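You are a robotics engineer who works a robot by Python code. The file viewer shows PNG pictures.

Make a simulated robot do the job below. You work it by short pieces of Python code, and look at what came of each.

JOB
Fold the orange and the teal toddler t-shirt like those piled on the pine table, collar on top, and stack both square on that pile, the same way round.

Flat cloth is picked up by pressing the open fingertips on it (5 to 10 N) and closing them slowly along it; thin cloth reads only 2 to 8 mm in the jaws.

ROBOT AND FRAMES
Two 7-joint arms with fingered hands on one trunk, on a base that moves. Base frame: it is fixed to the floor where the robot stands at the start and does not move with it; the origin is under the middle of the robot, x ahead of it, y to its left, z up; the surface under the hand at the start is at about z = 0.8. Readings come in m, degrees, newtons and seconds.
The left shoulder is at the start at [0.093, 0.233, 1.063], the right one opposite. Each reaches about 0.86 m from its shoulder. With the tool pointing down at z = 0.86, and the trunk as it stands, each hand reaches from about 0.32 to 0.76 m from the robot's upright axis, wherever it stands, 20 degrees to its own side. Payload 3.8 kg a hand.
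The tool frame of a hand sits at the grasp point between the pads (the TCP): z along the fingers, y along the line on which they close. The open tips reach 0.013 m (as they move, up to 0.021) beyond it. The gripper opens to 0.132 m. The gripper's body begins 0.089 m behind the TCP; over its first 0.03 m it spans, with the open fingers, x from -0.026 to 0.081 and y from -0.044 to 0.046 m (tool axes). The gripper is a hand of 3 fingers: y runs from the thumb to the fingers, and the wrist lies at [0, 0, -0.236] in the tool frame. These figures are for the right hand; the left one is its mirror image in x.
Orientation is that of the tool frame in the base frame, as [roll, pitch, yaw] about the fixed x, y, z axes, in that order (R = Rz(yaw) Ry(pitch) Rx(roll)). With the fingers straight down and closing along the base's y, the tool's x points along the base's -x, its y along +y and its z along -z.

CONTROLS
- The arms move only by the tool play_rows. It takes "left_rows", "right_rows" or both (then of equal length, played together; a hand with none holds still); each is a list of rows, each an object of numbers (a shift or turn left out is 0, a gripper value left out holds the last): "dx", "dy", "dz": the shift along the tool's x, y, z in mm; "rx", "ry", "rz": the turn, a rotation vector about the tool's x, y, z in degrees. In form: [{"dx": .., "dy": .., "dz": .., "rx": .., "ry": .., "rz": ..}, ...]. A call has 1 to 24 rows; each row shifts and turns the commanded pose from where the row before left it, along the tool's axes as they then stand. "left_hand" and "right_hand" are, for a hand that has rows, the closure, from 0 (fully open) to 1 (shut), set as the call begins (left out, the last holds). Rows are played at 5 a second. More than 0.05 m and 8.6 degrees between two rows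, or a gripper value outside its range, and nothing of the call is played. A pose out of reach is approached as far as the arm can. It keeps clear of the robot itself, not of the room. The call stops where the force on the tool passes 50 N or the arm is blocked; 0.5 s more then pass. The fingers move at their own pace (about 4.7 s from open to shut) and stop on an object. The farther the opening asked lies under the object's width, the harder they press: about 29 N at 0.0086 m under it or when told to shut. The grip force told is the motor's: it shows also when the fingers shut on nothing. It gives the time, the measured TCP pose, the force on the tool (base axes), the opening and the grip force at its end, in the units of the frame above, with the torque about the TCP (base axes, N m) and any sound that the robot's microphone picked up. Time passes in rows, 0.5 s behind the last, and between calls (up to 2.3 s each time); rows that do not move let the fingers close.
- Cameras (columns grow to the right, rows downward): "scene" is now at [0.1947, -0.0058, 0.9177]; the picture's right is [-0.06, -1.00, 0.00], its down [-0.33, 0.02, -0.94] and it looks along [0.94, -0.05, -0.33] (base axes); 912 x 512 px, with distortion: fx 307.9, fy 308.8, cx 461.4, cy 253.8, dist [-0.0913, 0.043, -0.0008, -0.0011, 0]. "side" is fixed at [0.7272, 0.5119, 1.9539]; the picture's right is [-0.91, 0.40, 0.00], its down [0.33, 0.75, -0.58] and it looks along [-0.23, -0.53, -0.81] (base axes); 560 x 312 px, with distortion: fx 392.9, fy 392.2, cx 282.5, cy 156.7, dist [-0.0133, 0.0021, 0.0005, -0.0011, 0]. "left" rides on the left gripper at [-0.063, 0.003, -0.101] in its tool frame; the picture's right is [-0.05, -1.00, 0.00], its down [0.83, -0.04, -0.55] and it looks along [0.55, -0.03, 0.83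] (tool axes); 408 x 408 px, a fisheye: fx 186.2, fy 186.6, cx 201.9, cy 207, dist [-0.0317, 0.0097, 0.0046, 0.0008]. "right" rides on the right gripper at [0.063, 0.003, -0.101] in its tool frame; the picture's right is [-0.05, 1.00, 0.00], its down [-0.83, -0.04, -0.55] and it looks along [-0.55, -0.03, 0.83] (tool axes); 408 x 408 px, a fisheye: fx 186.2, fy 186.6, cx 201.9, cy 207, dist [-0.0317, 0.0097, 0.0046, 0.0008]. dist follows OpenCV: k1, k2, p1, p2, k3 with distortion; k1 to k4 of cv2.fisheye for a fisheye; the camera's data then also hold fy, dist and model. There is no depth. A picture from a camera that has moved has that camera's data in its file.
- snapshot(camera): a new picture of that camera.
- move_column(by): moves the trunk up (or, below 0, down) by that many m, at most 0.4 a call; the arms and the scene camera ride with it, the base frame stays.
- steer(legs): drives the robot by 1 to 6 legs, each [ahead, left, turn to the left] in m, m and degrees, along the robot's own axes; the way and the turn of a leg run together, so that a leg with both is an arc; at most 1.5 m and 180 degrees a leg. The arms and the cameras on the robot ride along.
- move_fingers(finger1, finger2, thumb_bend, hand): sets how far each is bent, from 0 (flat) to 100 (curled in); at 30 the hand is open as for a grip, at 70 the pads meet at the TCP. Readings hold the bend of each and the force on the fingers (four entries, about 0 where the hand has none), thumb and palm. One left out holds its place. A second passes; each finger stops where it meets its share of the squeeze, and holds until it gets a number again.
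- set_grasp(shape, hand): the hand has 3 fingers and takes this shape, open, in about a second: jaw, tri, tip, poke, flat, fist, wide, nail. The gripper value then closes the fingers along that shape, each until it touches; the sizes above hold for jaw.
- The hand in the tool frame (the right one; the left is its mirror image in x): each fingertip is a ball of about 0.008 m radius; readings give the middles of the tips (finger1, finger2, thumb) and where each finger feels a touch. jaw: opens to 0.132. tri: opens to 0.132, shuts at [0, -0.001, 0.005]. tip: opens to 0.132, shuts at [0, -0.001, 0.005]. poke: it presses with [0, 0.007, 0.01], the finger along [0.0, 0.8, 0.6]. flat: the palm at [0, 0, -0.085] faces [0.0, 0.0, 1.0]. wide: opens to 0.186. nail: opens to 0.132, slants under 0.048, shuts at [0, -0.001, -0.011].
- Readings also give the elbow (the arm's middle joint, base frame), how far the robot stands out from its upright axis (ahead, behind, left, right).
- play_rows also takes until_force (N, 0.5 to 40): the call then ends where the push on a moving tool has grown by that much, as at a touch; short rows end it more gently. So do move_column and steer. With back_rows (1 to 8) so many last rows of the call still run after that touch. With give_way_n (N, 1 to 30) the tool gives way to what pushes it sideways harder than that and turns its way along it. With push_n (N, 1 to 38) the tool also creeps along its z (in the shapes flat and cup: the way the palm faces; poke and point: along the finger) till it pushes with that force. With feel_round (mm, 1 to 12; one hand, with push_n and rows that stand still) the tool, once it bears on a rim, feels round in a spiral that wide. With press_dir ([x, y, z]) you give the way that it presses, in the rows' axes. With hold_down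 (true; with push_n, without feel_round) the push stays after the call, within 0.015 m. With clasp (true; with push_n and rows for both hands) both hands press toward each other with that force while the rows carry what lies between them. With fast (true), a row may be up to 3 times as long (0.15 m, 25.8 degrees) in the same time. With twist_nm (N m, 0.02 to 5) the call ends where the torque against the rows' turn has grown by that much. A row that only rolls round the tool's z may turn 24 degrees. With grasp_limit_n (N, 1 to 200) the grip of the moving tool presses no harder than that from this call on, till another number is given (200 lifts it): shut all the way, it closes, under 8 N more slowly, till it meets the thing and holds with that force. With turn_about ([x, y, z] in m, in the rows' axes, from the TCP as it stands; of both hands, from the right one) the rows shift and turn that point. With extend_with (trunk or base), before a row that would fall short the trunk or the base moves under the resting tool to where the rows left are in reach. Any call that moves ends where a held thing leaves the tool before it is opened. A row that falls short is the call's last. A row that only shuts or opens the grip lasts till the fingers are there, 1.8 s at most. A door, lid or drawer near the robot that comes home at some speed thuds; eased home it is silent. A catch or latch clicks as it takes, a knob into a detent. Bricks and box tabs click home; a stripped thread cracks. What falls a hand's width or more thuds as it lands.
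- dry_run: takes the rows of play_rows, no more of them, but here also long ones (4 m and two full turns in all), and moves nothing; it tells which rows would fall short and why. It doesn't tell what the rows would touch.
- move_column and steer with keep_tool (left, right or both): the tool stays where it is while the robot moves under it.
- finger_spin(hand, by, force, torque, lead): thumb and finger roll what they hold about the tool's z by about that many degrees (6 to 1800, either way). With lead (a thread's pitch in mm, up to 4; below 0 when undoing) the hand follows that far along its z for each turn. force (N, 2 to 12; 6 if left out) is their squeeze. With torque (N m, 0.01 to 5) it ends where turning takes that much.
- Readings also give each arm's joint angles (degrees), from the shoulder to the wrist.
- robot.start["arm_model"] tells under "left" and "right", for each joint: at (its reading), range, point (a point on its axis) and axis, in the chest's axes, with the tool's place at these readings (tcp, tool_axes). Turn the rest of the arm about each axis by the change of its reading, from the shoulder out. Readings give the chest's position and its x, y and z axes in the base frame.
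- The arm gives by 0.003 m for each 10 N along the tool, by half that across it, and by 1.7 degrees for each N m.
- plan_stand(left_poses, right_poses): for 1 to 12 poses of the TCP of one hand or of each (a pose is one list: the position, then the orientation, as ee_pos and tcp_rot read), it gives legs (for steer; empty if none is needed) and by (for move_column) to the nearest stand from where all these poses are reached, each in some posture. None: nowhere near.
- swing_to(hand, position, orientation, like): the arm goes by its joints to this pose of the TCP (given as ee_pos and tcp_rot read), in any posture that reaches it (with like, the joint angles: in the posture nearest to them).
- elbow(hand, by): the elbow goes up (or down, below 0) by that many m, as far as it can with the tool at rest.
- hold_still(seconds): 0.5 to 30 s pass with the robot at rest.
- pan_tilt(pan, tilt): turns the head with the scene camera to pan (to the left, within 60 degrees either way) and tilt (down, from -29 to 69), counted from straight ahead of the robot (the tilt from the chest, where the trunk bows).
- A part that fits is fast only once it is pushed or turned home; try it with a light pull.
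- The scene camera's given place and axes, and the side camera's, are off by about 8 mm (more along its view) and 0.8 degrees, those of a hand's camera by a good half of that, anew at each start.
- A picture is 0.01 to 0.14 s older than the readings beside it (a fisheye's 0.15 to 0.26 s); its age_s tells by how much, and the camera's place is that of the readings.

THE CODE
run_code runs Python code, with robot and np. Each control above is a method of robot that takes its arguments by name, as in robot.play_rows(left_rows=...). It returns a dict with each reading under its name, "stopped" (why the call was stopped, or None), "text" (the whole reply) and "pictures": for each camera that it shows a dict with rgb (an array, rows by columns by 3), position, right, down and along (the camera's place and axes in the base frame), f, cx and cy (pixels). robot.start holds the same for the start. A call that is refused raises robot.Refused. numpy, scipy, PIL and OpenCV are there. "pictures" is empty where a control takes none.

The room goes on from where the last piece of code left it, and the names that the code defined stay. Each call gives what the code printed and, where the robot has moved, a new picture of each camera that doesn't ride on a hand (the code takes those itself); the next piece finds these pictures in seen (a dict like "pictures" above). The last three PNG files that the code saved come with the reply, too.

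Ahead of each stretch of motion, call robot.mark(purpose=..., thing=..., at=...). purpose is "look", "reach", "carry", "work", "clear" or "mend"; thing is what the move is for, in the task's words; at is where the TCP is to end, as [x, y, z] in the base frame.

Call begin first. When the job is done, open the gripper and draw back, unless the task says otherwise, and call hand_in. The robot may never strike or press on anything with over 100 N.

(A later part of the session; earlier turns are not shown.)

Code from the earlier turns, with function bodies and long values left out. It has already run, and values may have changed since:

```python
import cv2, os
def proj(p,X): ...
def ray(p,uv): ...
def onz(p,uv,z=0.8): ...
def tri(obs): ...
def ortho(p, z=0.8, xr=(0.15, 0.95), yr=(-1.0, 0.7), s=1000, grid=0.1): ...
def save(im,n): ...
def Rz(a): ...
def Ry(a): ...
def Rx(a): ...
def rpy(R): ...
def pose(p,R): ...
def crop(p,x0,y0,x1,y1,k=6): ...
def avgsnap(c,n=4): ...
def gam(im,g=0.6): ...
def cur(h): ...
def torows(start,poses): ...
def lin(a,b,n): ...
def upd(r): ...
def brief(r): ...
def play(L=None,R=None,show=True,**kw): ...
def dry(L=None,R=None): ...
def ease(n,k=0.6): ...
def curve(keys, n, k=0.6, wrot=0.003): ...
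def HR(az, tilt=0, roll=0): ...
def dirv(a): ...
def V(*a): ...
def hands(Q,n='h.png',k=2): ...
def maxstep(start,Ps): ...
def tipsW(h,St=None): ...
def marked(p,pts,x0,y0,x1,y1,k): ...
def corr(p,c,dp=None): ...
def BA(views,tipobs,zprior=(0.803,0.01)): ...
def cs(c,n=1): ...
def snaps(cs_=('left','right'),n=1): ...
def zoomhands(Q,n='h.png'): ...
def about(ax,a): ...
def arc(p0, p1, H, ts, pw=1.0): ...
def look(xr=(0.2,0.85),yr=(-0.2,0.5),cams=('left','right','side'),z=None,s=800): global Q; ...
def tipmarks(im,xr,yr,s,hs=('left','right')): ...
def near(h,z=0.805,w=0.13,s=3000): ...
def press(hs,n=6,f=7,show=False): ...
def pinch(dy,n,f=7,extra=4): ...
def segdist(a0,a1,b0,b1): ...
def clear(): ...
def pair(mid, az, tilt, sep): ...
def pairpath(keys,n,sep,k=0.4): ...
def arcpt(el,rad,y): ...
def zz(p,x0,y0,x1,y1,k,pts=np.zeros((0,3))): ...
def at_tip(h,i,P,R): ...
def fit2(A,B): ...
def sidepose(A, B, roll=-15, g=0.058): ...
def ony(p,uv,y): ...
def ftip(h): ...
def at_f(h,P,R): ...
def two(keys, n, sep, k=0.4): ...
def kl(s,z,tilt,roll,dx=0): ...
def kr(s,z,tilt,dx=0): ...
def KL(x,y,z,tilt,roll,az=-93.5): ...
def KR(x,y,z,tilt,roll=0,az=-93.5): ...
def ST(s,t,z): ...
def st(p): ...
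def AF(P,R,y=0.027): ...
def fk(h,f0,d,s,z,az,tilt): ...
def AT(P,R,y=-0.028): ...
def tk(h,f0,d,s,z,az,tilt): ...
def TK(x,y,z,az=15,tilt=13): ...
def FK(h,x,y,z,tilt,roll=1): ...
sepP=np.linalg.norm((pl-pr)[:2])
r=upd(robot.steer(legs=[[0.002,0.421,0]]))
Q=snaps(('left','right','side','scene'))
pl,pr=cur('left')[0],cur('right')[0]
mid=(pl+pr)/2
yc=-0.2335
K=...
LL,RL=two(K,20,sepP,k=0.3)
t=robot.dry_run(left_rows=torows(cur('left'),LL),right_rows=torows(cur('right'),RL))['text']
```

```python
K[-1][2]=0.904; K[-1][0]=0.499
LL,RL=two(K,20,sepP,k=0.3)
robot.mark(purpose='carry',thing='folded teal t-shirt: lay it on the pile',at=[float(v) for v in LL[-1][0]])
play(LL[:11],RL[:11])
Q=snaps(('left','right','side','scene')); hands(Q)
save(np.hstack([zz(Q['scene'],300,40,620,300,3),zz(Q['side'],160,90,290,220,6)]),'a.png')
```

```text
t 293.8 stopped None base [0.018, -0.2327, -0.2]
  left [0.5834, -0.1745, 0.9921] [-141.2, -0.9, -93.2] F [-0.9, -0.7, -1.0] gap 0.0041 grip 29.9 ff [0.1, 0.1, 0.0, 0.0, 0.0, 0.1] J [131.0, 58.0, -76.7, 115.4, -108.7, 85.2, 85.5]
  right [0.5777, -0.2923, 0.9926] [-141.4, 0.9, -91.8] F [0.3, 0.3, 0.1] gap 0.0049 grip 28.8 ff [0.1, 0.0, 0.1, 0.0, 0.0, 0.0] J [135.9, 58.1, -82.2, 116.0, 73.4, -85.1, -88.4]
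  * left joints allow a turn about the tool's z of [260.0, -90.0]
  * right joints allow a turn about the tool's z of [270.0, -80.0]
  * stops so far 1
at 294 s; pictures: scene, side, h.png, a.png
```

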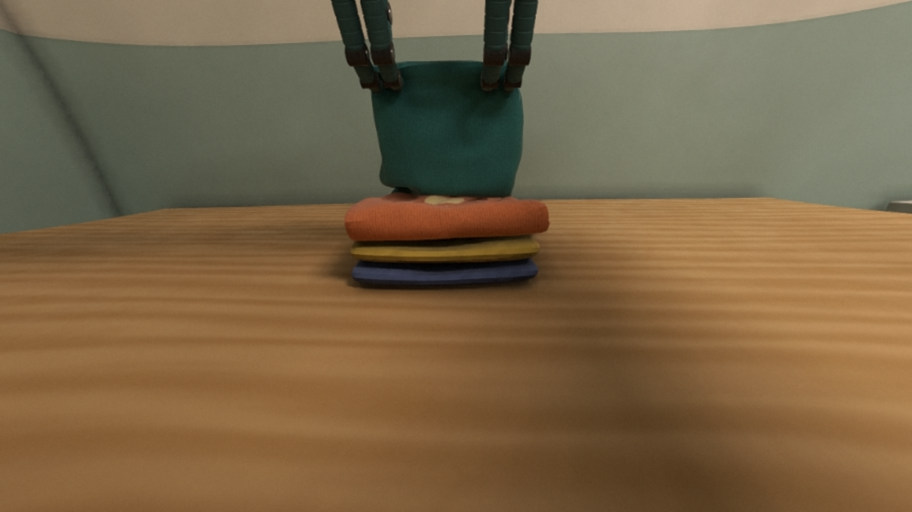

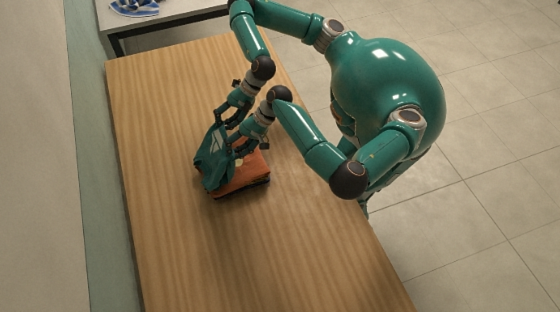

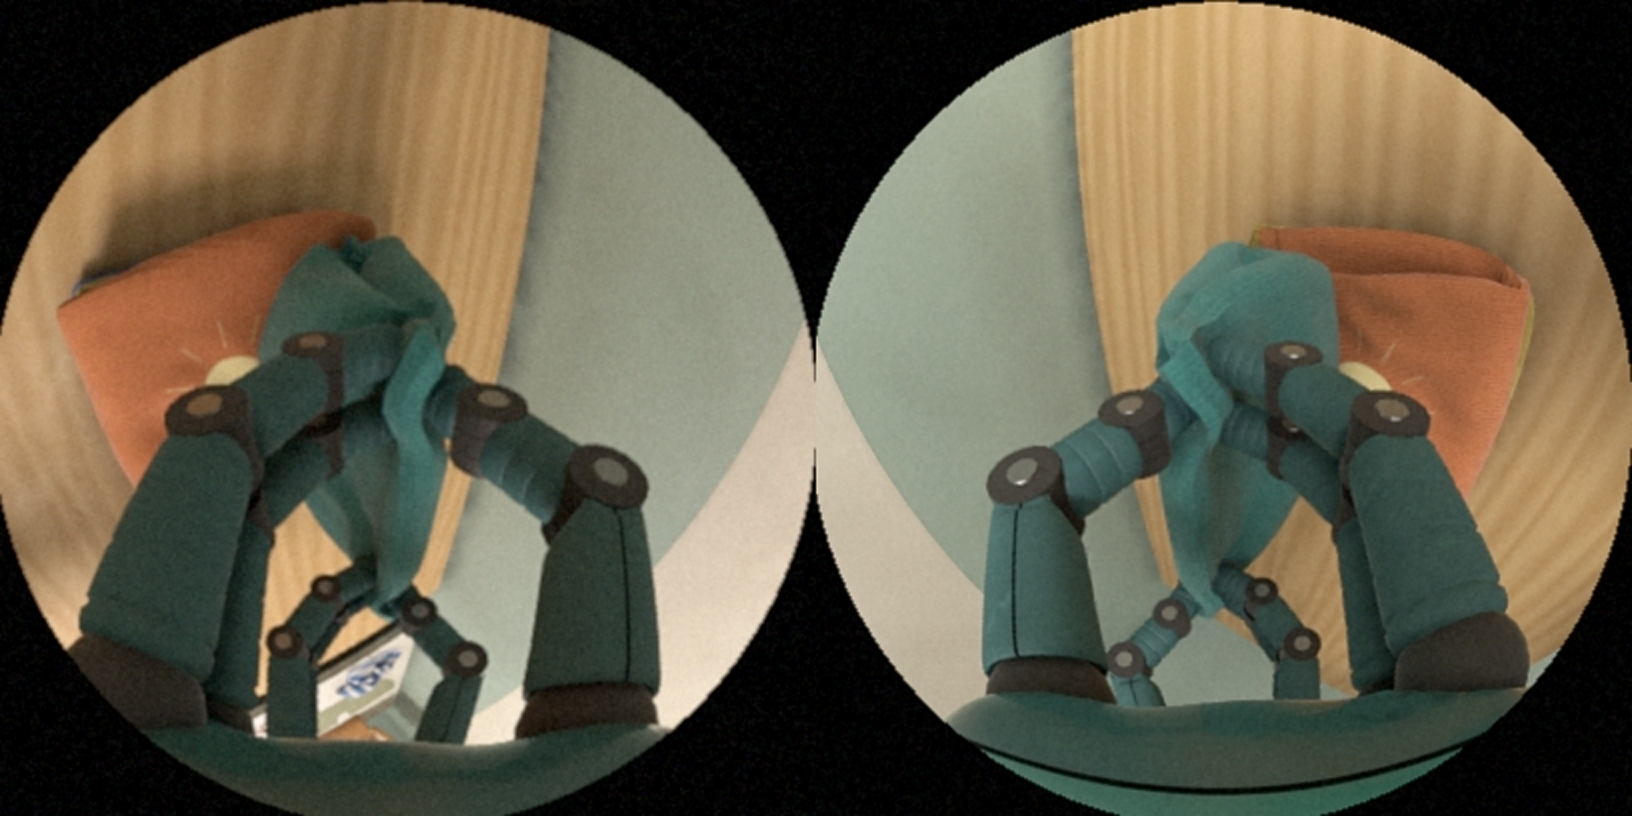

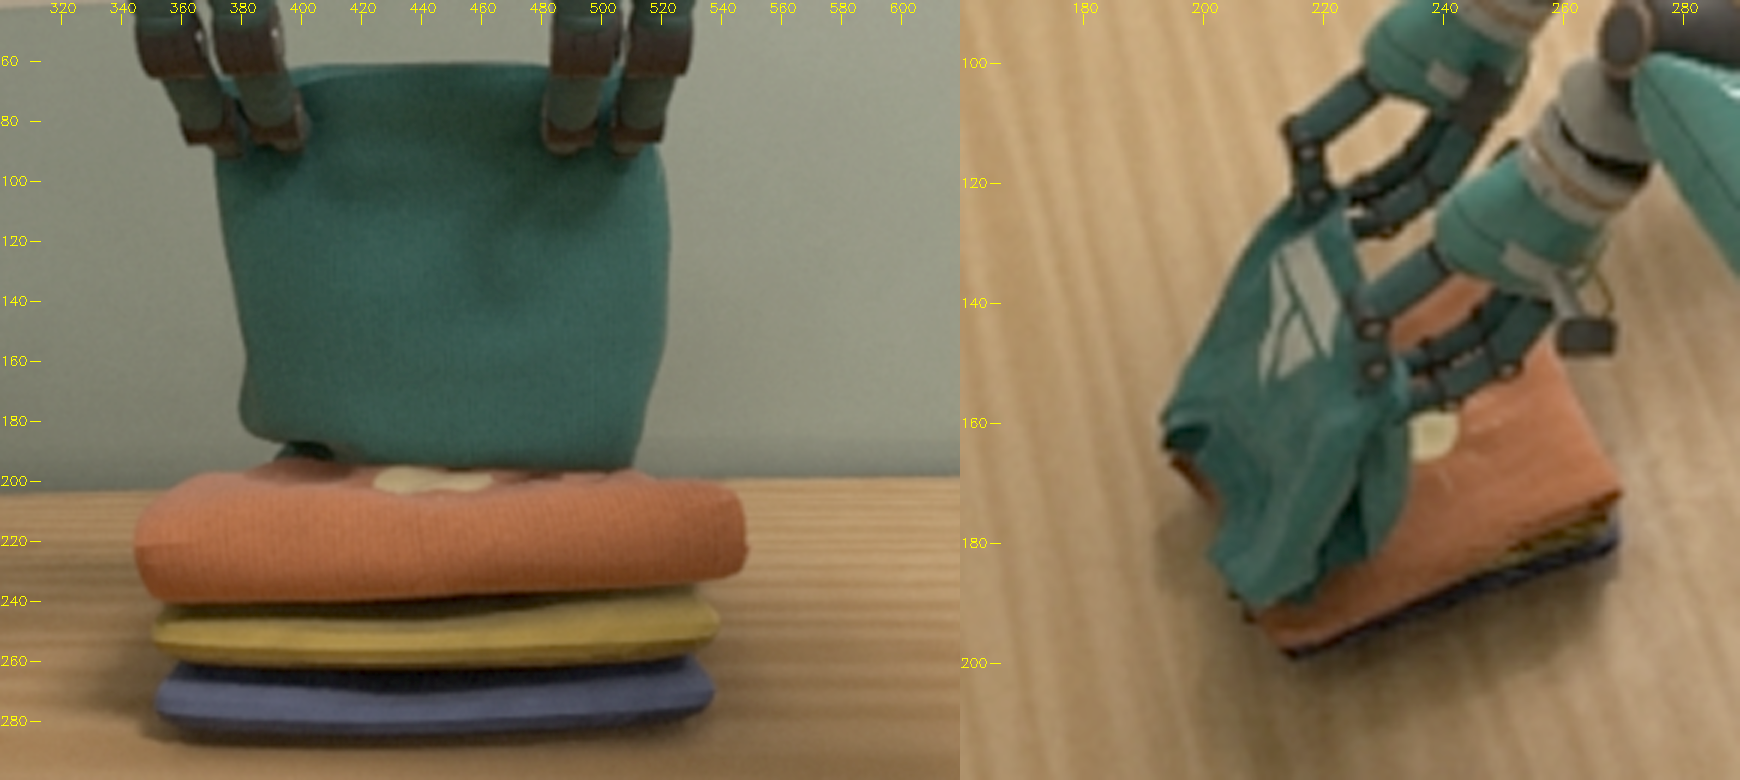

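```python
play(LL[11:],RL[11:])
Q=snaps(('left','right','side','scene')); hands(Q)
save(np.hstack([zz(Q['scene'],300,70,620,300,4)[:780],zz(Q['side'],175,90,305,220,6)]),'a.png')
save(np.hstack([ortho(Q[c],z=0.885,xr=(0.42,0.76),yr=(-0.40,-0.07),s=1800,grid=0.025) for c in ('left','right','side')]),'o.png')
```

```text
t 298.4 stopped None base [0.018, -0.2327, -0.2]
  left [0.5008, -0.1742, 0.9049] [-127.8, -0.4, -93.0] F [-0.7, -0.9, -0.9] gap 0.0041 grip 29.4 ff [0.1, 0.1, 0.0, 0.0, 0.0, 0.1] J [123.0, 51.9, -87.0, 141.1, -136.8, 98.5, 114.8]
  right [0.4972, -0.2925, 0.904] [-127.8, 0.4, -91.4] F [0.4, 0.7, 0.2] gap 0.0049 grip 29.1 ff [0.0, 0.0, 0.0, 0.0, 0.1, 0.0] J [128.8, 50.3, -92.7, 140.9, 46.7, -98.8, -57.4]
  * left joints allow a turn about the tool's z of [320.0, -80.0]
  * right joints allow a turn about the tool's z of [250.0, -140.0]
  * stops so far 1
at 299 s; pictures: scene, side, h.png, o.png
```

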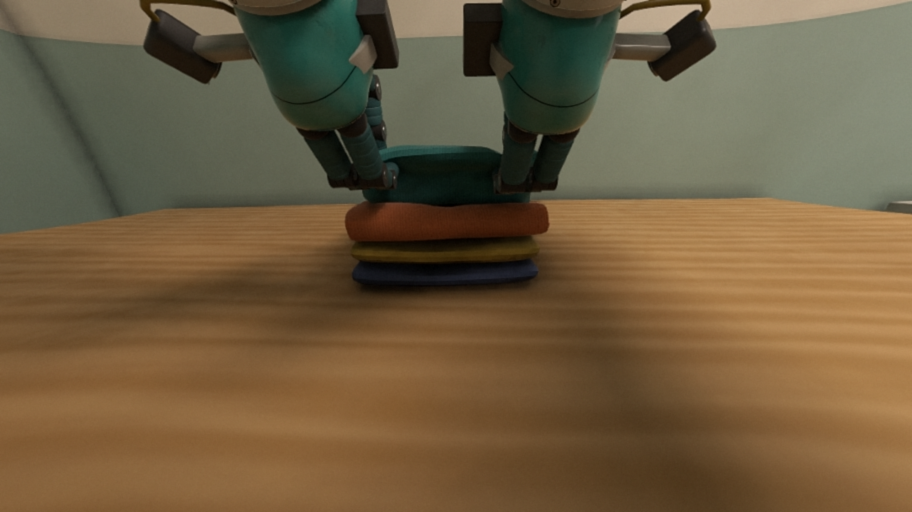

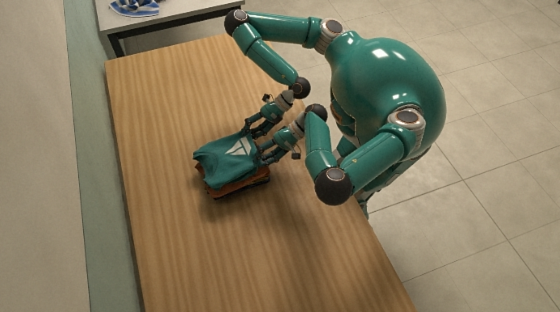

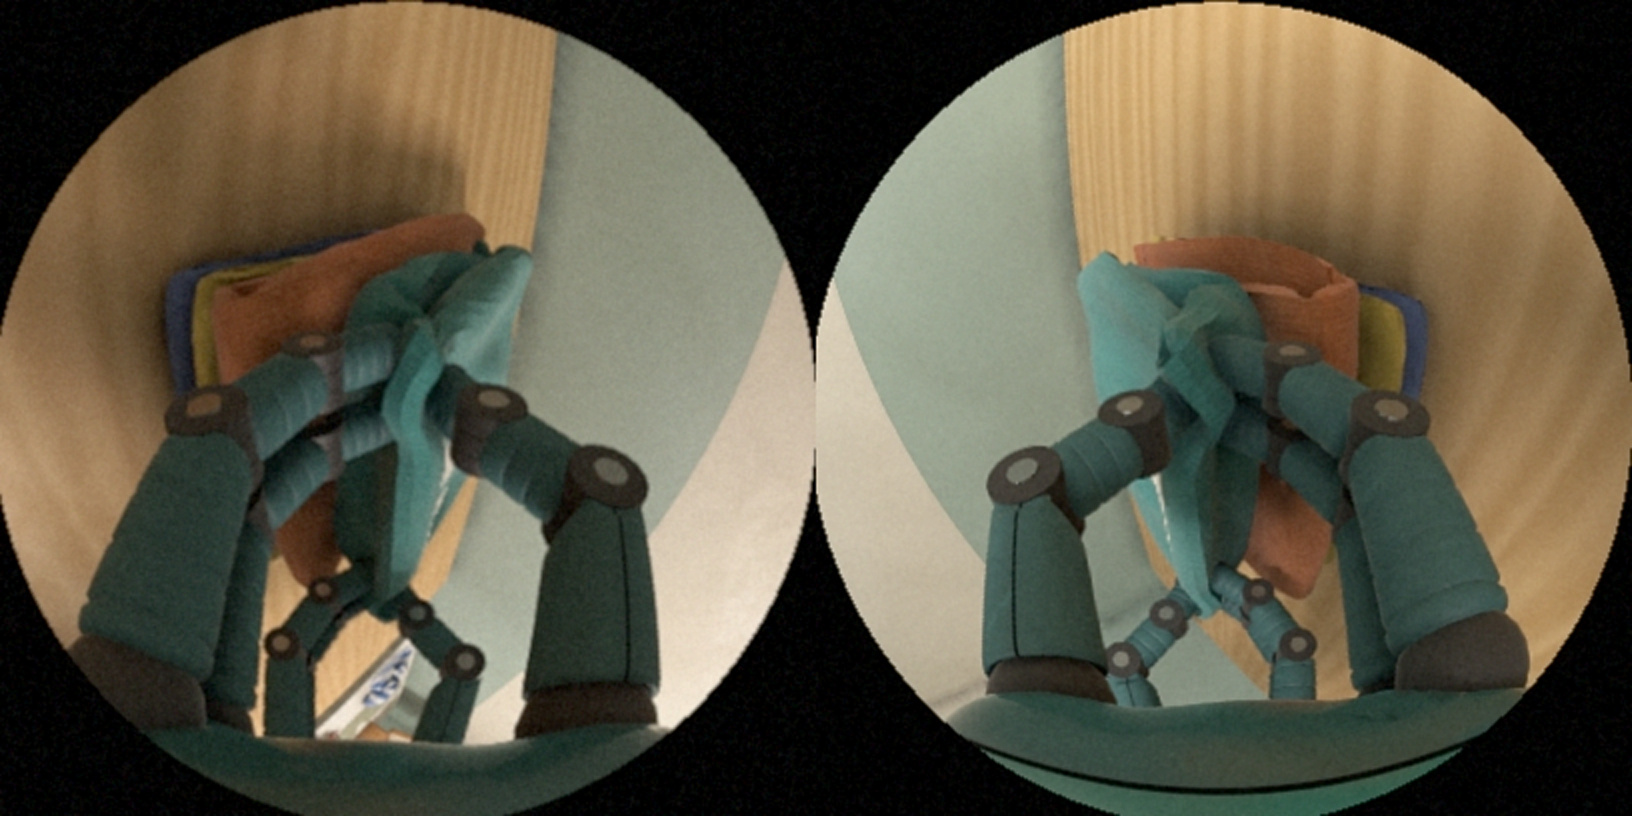

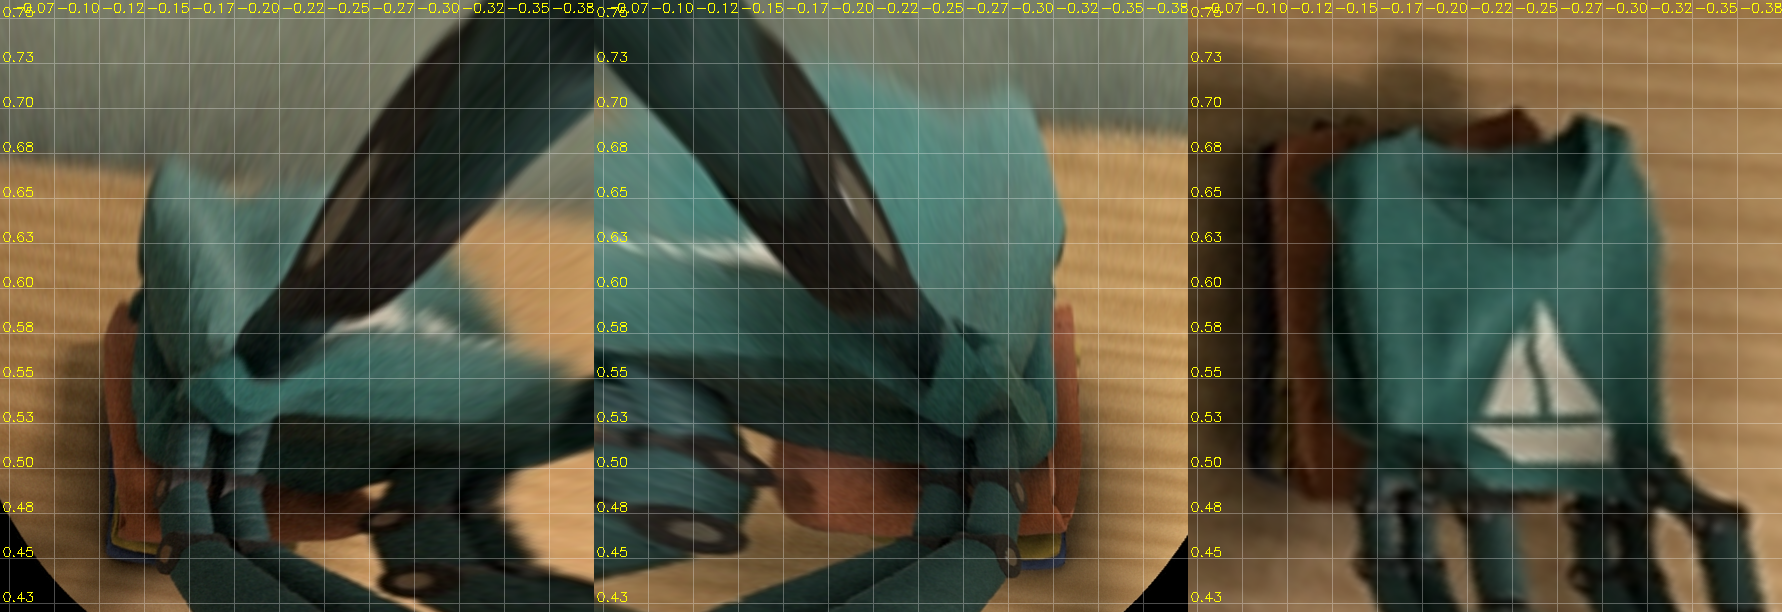

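```python
save(np.hstack([zz(Q['scene'],310,110,590,300,4),zz(Q['side'],175,100,300,205,7)[:760] if False else cv2.resize(zz(Q['side'],175,105,295,205,8),(912,760))]),'a.png')
fl0=cur('left')[0]+cur('left')[1]@V(0,0.008,0.005); fr0=cur('right')[0]+cur('right')[1]@V(0,0.008,0.005); print(fl0,fr0)
tt=np.arange(1,8)/7
L1=[AF(fl0+V(-0.002*t,0,-0.002*t),HR(-2.2,-52+4*t,-1),0.008+0.019*min(1,t*1.1)) for t in tt]
R1=[AF(fr0+V(-0.002*t,0,-0.002*t),HR(-2.2,-52+4*t,1),0.008+0.019*min(1,t*1.1)) for t in tt]
t=robot.dry_run(left_rows=torows(cur('left'),L1),right_rows=torows(cur('right'),R1))['text']; print(t[:400])
if 'every row is in reach' in t:
    robot.mark(purpose='clear',thing='folded teal t-shirt: let go',at=[float(v) for v in L1[-1][0]])
    play(L1,R1,left_hand=0.72,right_hand=0.72)
    Q=snaps(('left','right','side','scene')); zoomhands(Q)
    save(zz(Q['scene'],310,110,590,300,4),'o.png'); print(tipsW('left'),tipsW('right'))
```

```text
[ 0.49984539 -0.17421559  0.89551445] [ 0.4962494  -0.29241122  0.89461445]
every row is in reach
left fingertips at the last pose, as now bent (base frame): [[0.516, -0.163, 0.91], [0.513, -0.187, 0.911], [0.525, -0.175, 0.925]]
right fingertips at the last pose, as now bent (base frame): [[0.511, -0.305, 0.911], [0.511, -0.281, 0.912], [0.522, -0.294, 0.925]]
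t 302.8 stopped None base [0.018, -0.2327, -0.2]
  left [0.5127, -0.1747, 0.9165] [-131.9, -0.8, -92.7] F [-0.9, 0.2, -1.0] gap 0.0377 grip 0.2 ff [0.0, 0.0, 0.1, 0.0, 0.0, 0.0] J [124.1, 54.4, -83.4, 137.3, -129.6, 94.0, 109.8]
  right [0.5086, -0.2935, 0.9154] [-131.7, 0.9, -91.5] F [0.1, 0.2, 0.1] gap 0.0377 grip 0.0 ff [0.0, 0.1, 0.1, 0.0, 0.0, 0.1] J [130.0, 53.8, -89.7, 137.8, 52.8, -93.7, -62.8]
  * left joints allow a turn about the tool's z of [310.0, -80.0]
  * right joints allow a turn about the tool's z of [250.0, -130.0]
  * stops so far 1
[[ 0.49911928 -0.16266622  0.89355023]
 [ 0.49728372 -0.18631908  0.89278007]
 [ 0.53419983 -0.17596055  0.93466696]] [[ 0.49380723 -0.30533725  0.89113865]
 [ 0.4946917  -0.28017067  0.89253894]
 [ 0.53014403 -0.29486203  0.93434069]]
at 303 s; pictures: scene, side, h.png, o.png
```

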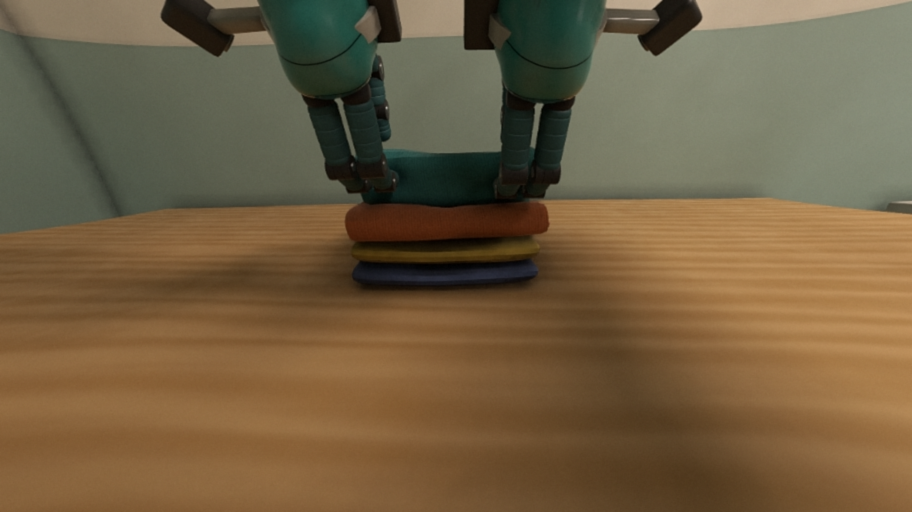

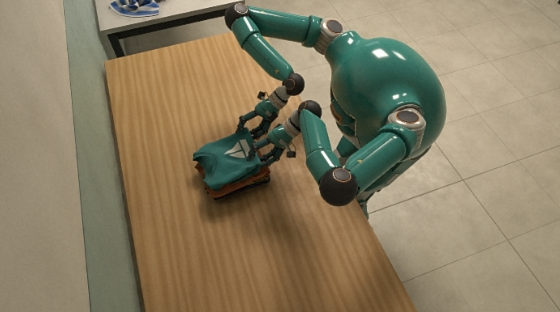

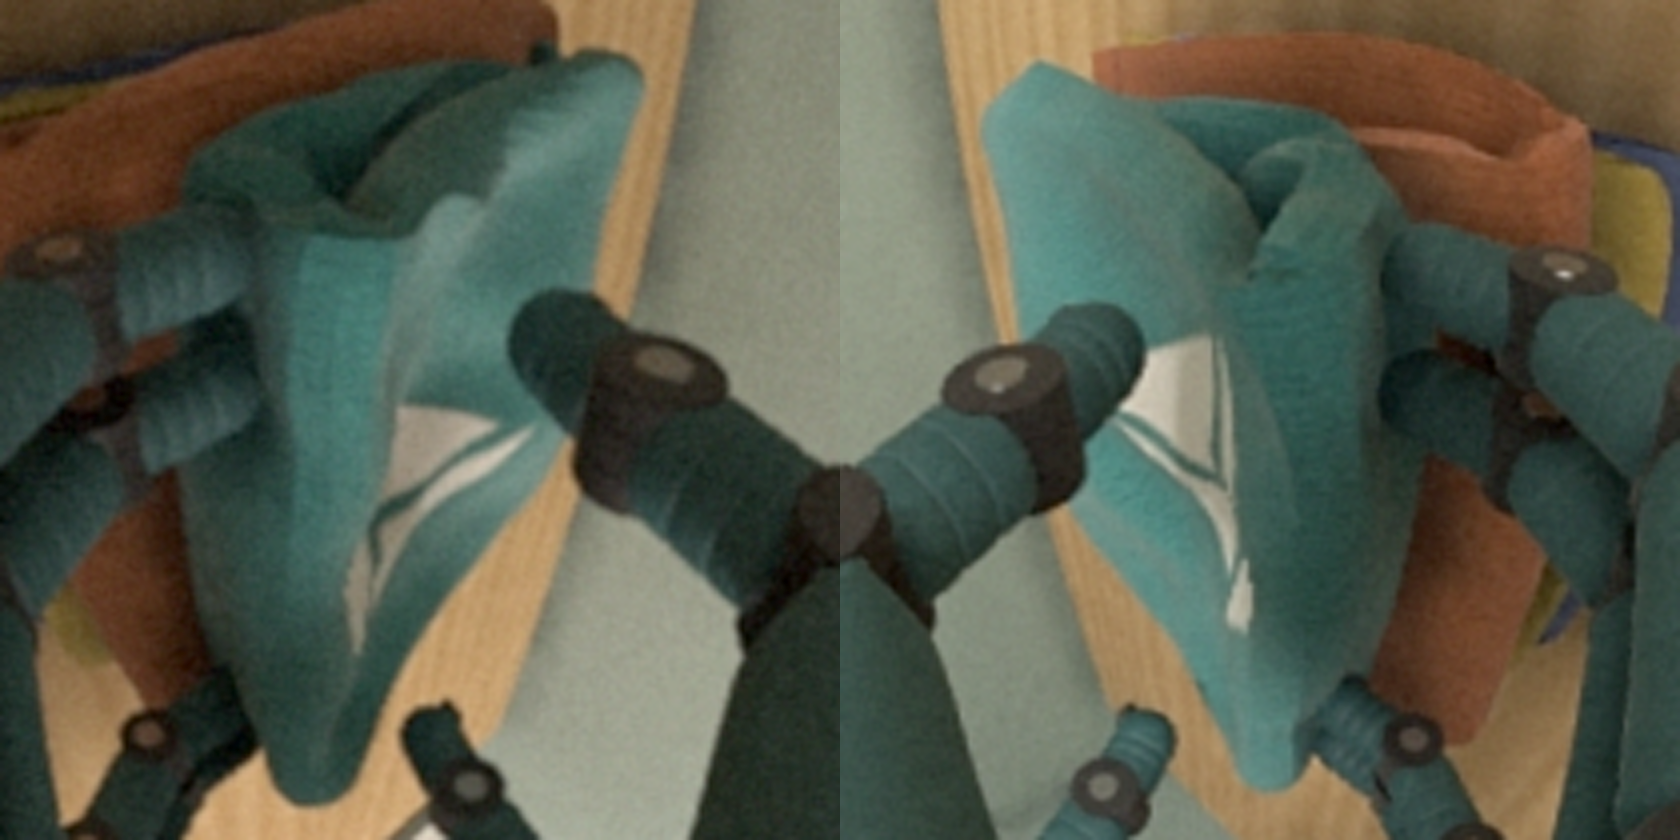

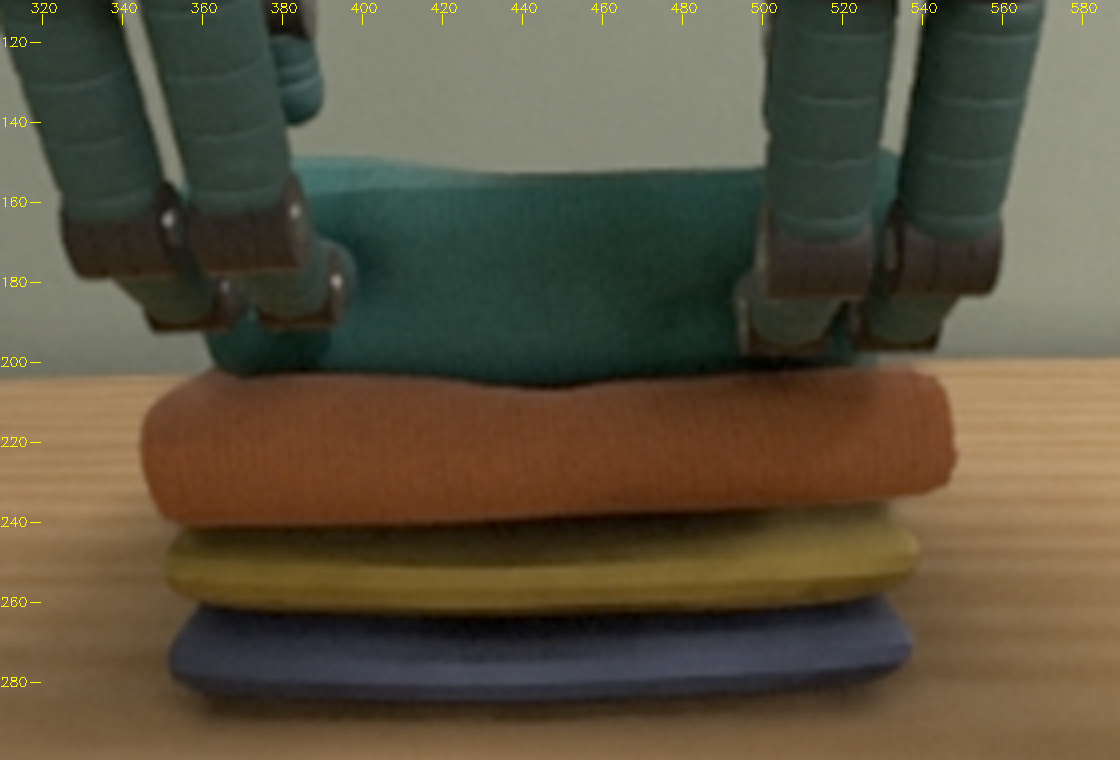

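```python
fl,fr=ftip('left'),ftip('right')
L2=curve([cur('left'),at_f('left',fl+V(-0.025,0.002,0.002),HR(-2,-41,-1)),at_f('left',fl+V(-0.055,0.008,0.012),HR(-2,-32,-1)),at_f('left',fl+V(-0.075,0.03,0.06),HR(-2,-24,-1)),(V(0.45,-0.115,1.03),HR(-2,-20,0))],14,0.4)
R2=curve([cur('right'),at_f('right',fr+V(-0.025,-0.002,0.003),HR(-2,-41,1)),at_f('right',fr+V(-0.055,-0.008,0.013),HR(-2,-32,1)),at_f('right',fr+V(-0.075,-0.03,0.06),HR(-2,-24,1)),(V(0.447,-0.352,1.03),HR(-2,-20,0))],14,0.4)
t=robot.dry_run(left_rows=torows(cur('left'),L2),right_rows=torows(cur('right'),R2))['text']; print(t[:400])
if 'every row is in reach' in t:
    robot.mark(purpose='clear',thing='the pile: draw the hands back',at=[float(v) for v in L2[-1][0]])
    play(L2[:6],R2[:6],show=False)
    play(L2[6:],R2[6:],left_hand=0.3,right_hand=0.3)
    Q=snaps(('left','right','side','scene')); hands(Q)
    save(np.hstack([zz(Q['scene'],310,110,590,300,4),cv2.resize(zz(Q['side'],175,110,295,210,8),(912,760))]),'a.png')
    save(np.hstack([ortho(Q[c],z=0.895,xr=(0.42,0.76),yr=(-0.40,-0.07),s=1800,grid=0.025) for c in ('left','right','side')]),'o.png')
```

```text
every row is in reach
left fingertips at the last pose, as now bent (base frame): [[0.427, -0.102, 1.016], [0.426, -0.126, 1.016], [0.478, -0.116, 1.035]]
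right fingertips at the last pose, as now bent (base frame): [[0.423, -0.363, 1.017], [0.424, -0.339, 1.017], [0.475, -0.353, 1.036]]
t 306.4 stopped None base [0.018, -0.2327, -0.2]
  left [0.4503, -0.1149, 1.0301] [-160.0, -0.4, -92.1] F [-0.2, -0.4, -1.1] gap 0.0916 grip 0.0 ff [0.0, 0.0, 0.0, 0.0, 0.0, 0.0] J [134.1, 69.0, -64.1, 125.1, -77.4, 97.5, 86.1]
  right [0.4479, -0.3517, 1.0303] [-160.2, 0.3, -91.8] F [0.1, -0.1, 0.1] gap 0.089 grip 0.0 ff [0.1, 0.0, 0.1, 0.1, 0.0, 0.0] J [139.7, 71.0, -71.0, 125.7, 104.4, -94.8, -91.3]
  * left joints allow a turn about the tool's z of [260.0, -90.0]
  * right joints allow a turn about the tool's z of [270.0, -80.0]
  * stops so far 1
at 306 s; pictures: scene, side, h.png, o.png
```

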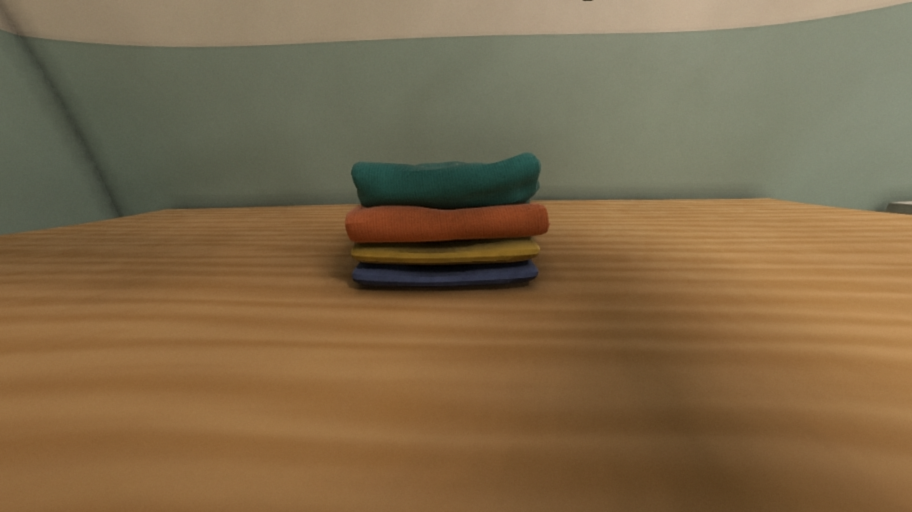

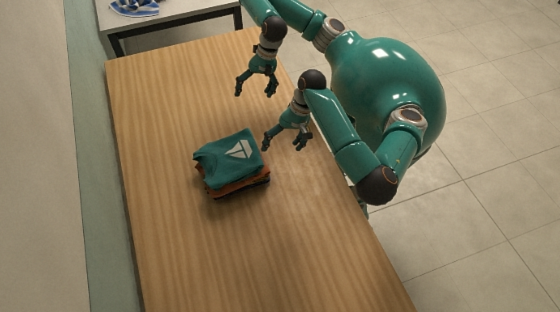

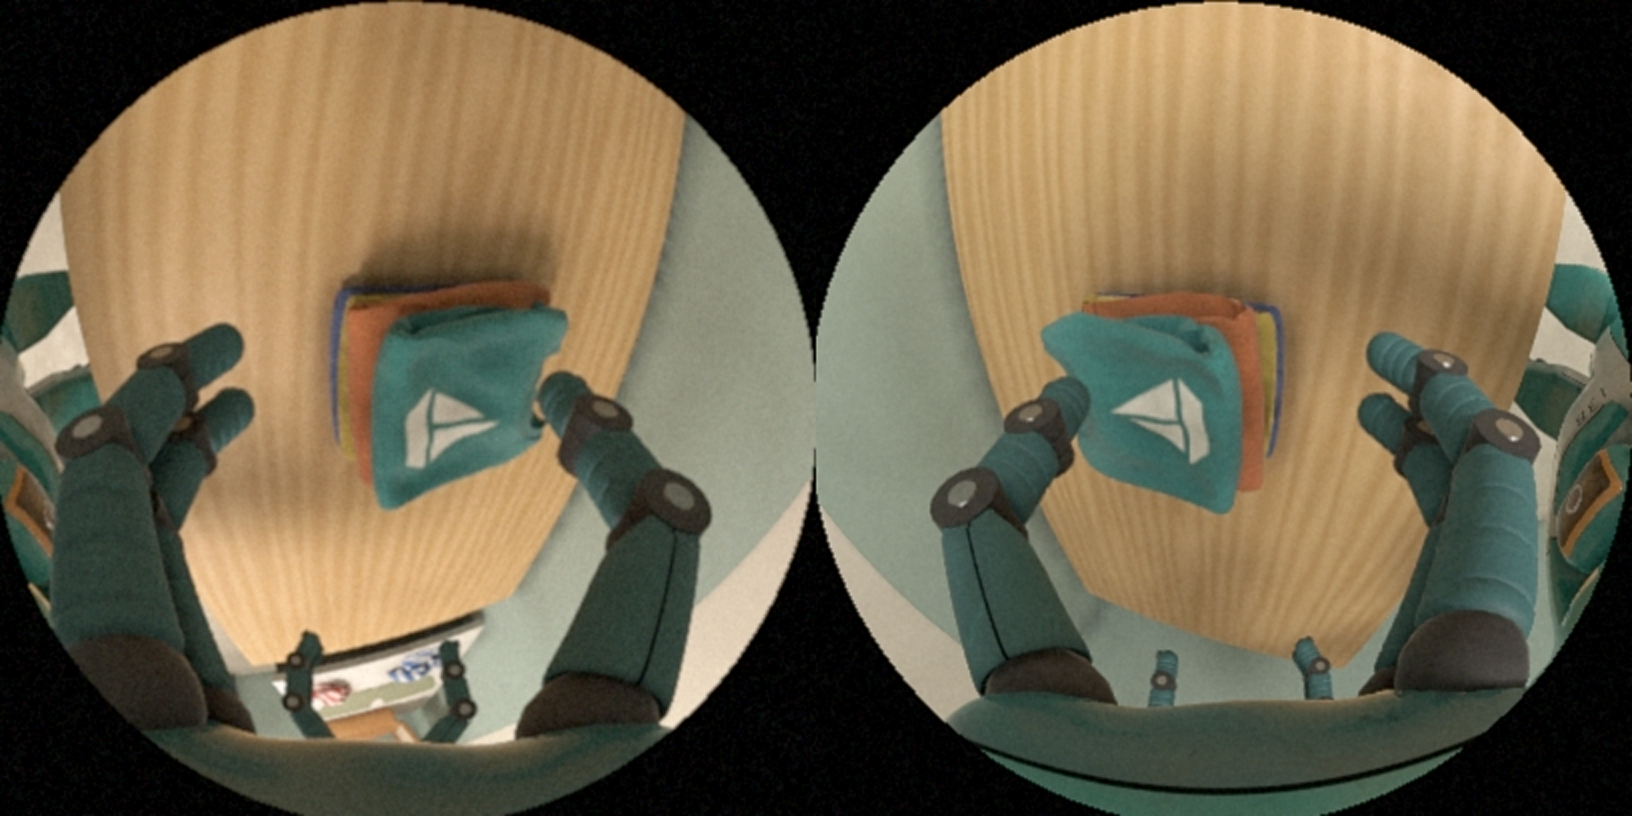

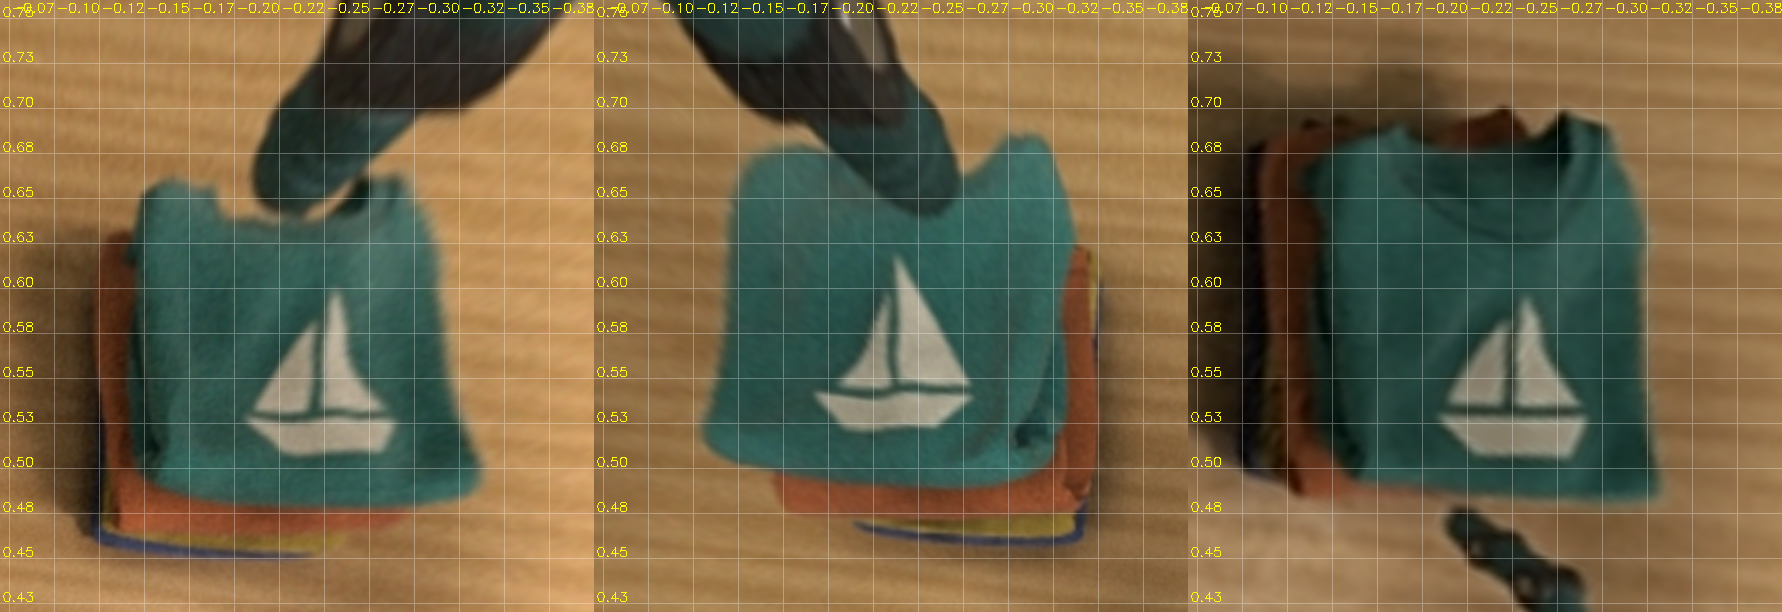

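```python
Q=snaps(('left','right','side','scene'))
save(np.hstack([zz(Q['scene'],320,130,580,310,4),cv2.resize(zz(Q['side'],175,110,295,210,8),(864,720))]),'a.png')
save(np.hstack([zz(Q['left'],155,125,295,265,6),zz(Q['right'],105,125,245,265,6)]),'h.png')
for nm,uv,x in [('teal top L',(357,162),0.5),('teal top R',(532,153),0.5),('teal mid',(445,163),0.53),('teal L',(351,172),0.495),('teal R',(541,170),0.495),('or L',(345,222),0.485),('or R',(549,220),0.485),('yel L',(351,253),0.485),('yel R',(540,249),0.485),('blue L',(352,276),0.485),('blue R',(538,273),0.485)]:
    D=ray(Q['scene'],[uv])[0];o=np.asarray(Q['scene']['position']);print(nm,np.round(o+D*(x-o[0])/D[0],3))
st0=robot.start['pictures']['side']['rgb']
a=crop(st0,175,110,295,210,7) if crop.__code__.co_argcount>=6 else None
save(np.hstack([cv2.resize(np.ascontiguousarray(im[110:215,175:295]),None,fx=7,fy=7,interpolation=cv2.INTER_CUBIC) for im in (st0,Q['side']['rgb'])]),'o.png')
```

```text
teal top L [ 0.5   -0.158  0.915]
teal top R [ 0.5   -0.312  0.919]
teal mid [ 0.53  -0.235  0.911]
teal L [ 0.495 -0.153  0.907]
teal R [ 0.495 -0.32   0.905]
or L [ 0.485 -0.146  0.865]
or R [ 0.485 -0.327  0.862]
yel L [ 0.485 -0.147  0.836]
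yel R [ 0.485 -0.32   0.835]
blue L [ 0.485 -0.145  0.814]
blue R [ 0.485 -0.32   0.811]
Traceback (most recent call last):
  File "code122", line 7, in <module>
    a=crop(st0,175,110,295,210,7) if crop.__code__.co_argcount>=6 else None
      ~~~~^^^^^^^^^^^^^^^^^^^^^^^
  File "code3", line 13, in crop
    def crop(p,x0,y0,x1,y1,k=6): return cv2.resize(p['rgb'][y0:y1,x0:x1],None,fx=k,fy=k,interpolation=cv2.INTER_CUBIC)
                                                   ~^^^^^^^
IndexError: only integers, slices (`:`), ellipsis (`...`), numpy.newaxis (`None`) and integer or boolean arrays are valid indices
at 306 s; pictures: a.png, h.png
```

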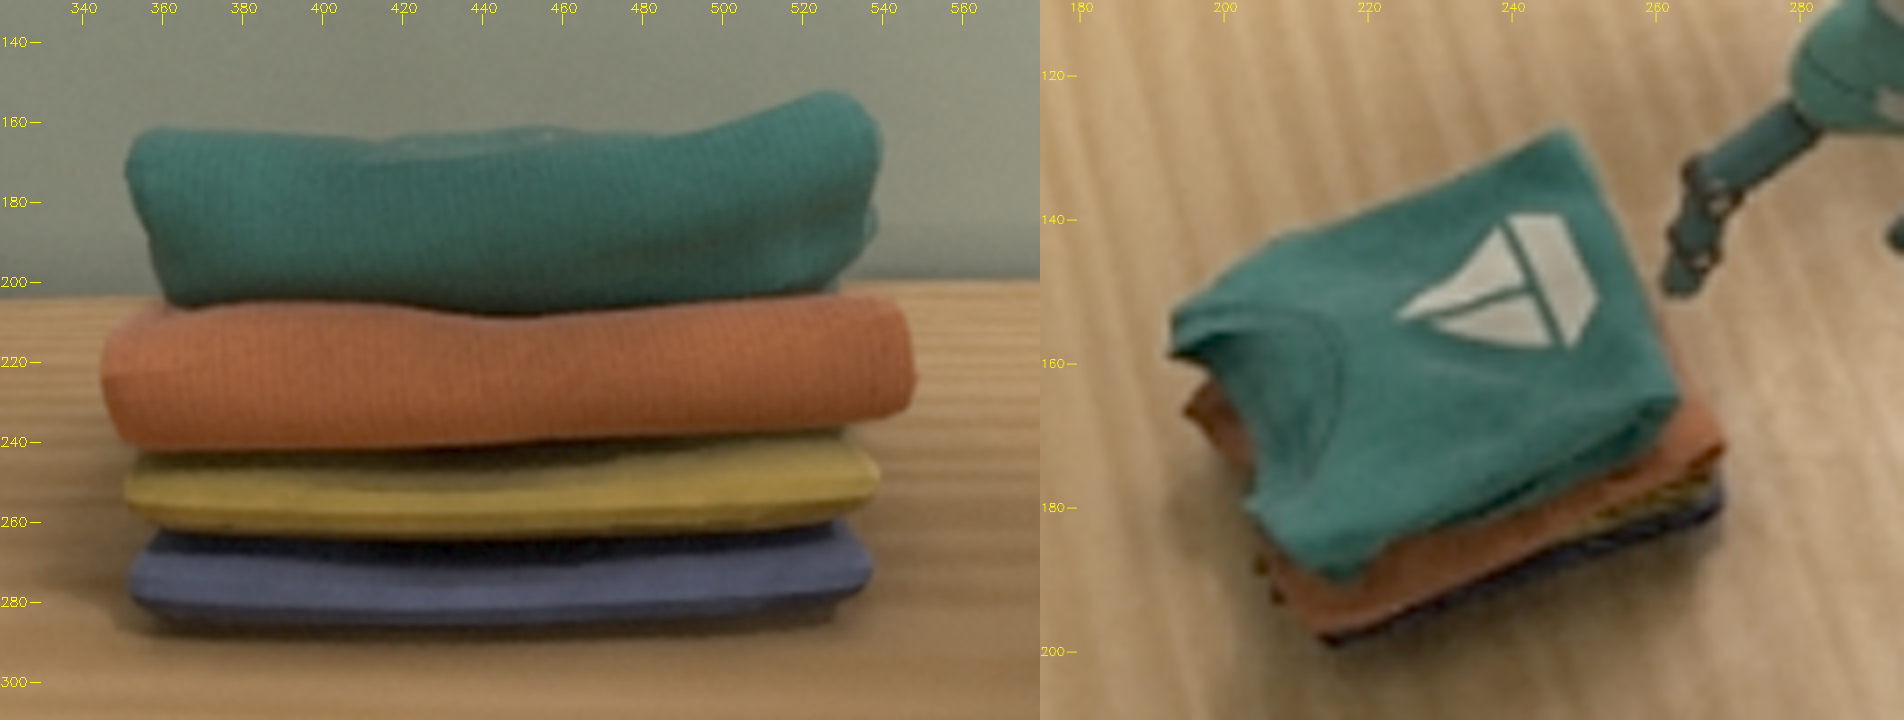

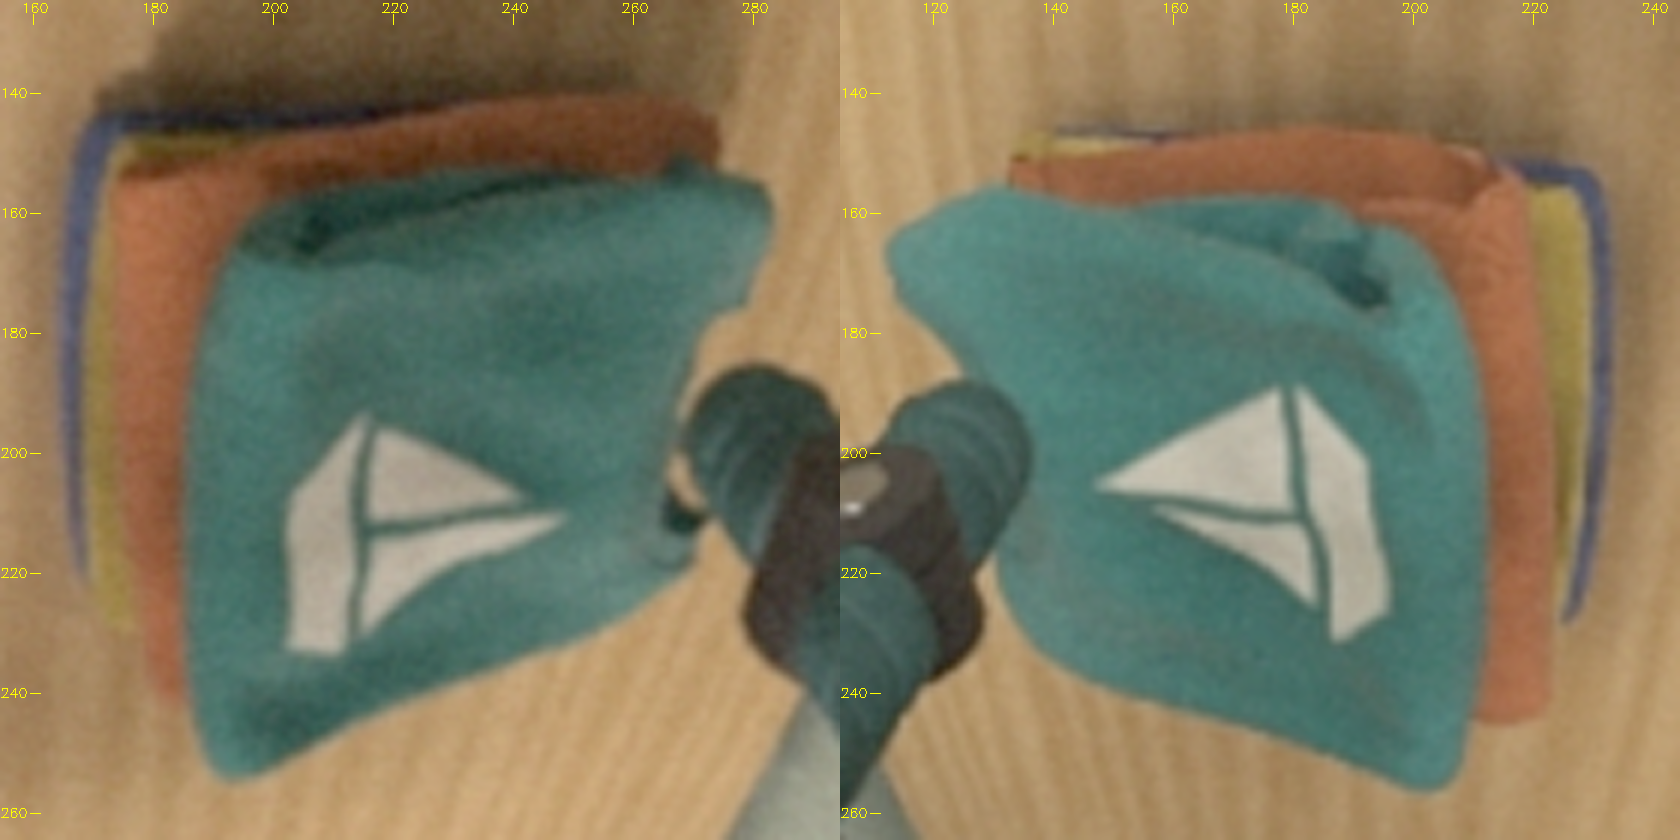

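```python
save(np.hstack([cv2.resize(np.ascontiguousarray(im[110:215,175:295]),None,fx=7,fy=7,interpolation=cv2.INTER_CUBIC) for im in (st0,Q['side']['rgb'])]),'o.png')
save(np.hstack([cv2.resize(np.ascontiguousarray(im),None,fx=1.6,fy=1.6,interpolation=cv2.INTER_CUBIC) for im in (st0,Q['side']['rgb'])]),'a.png')
```

```text
at 306 s; pictures: o.png, a.png
```

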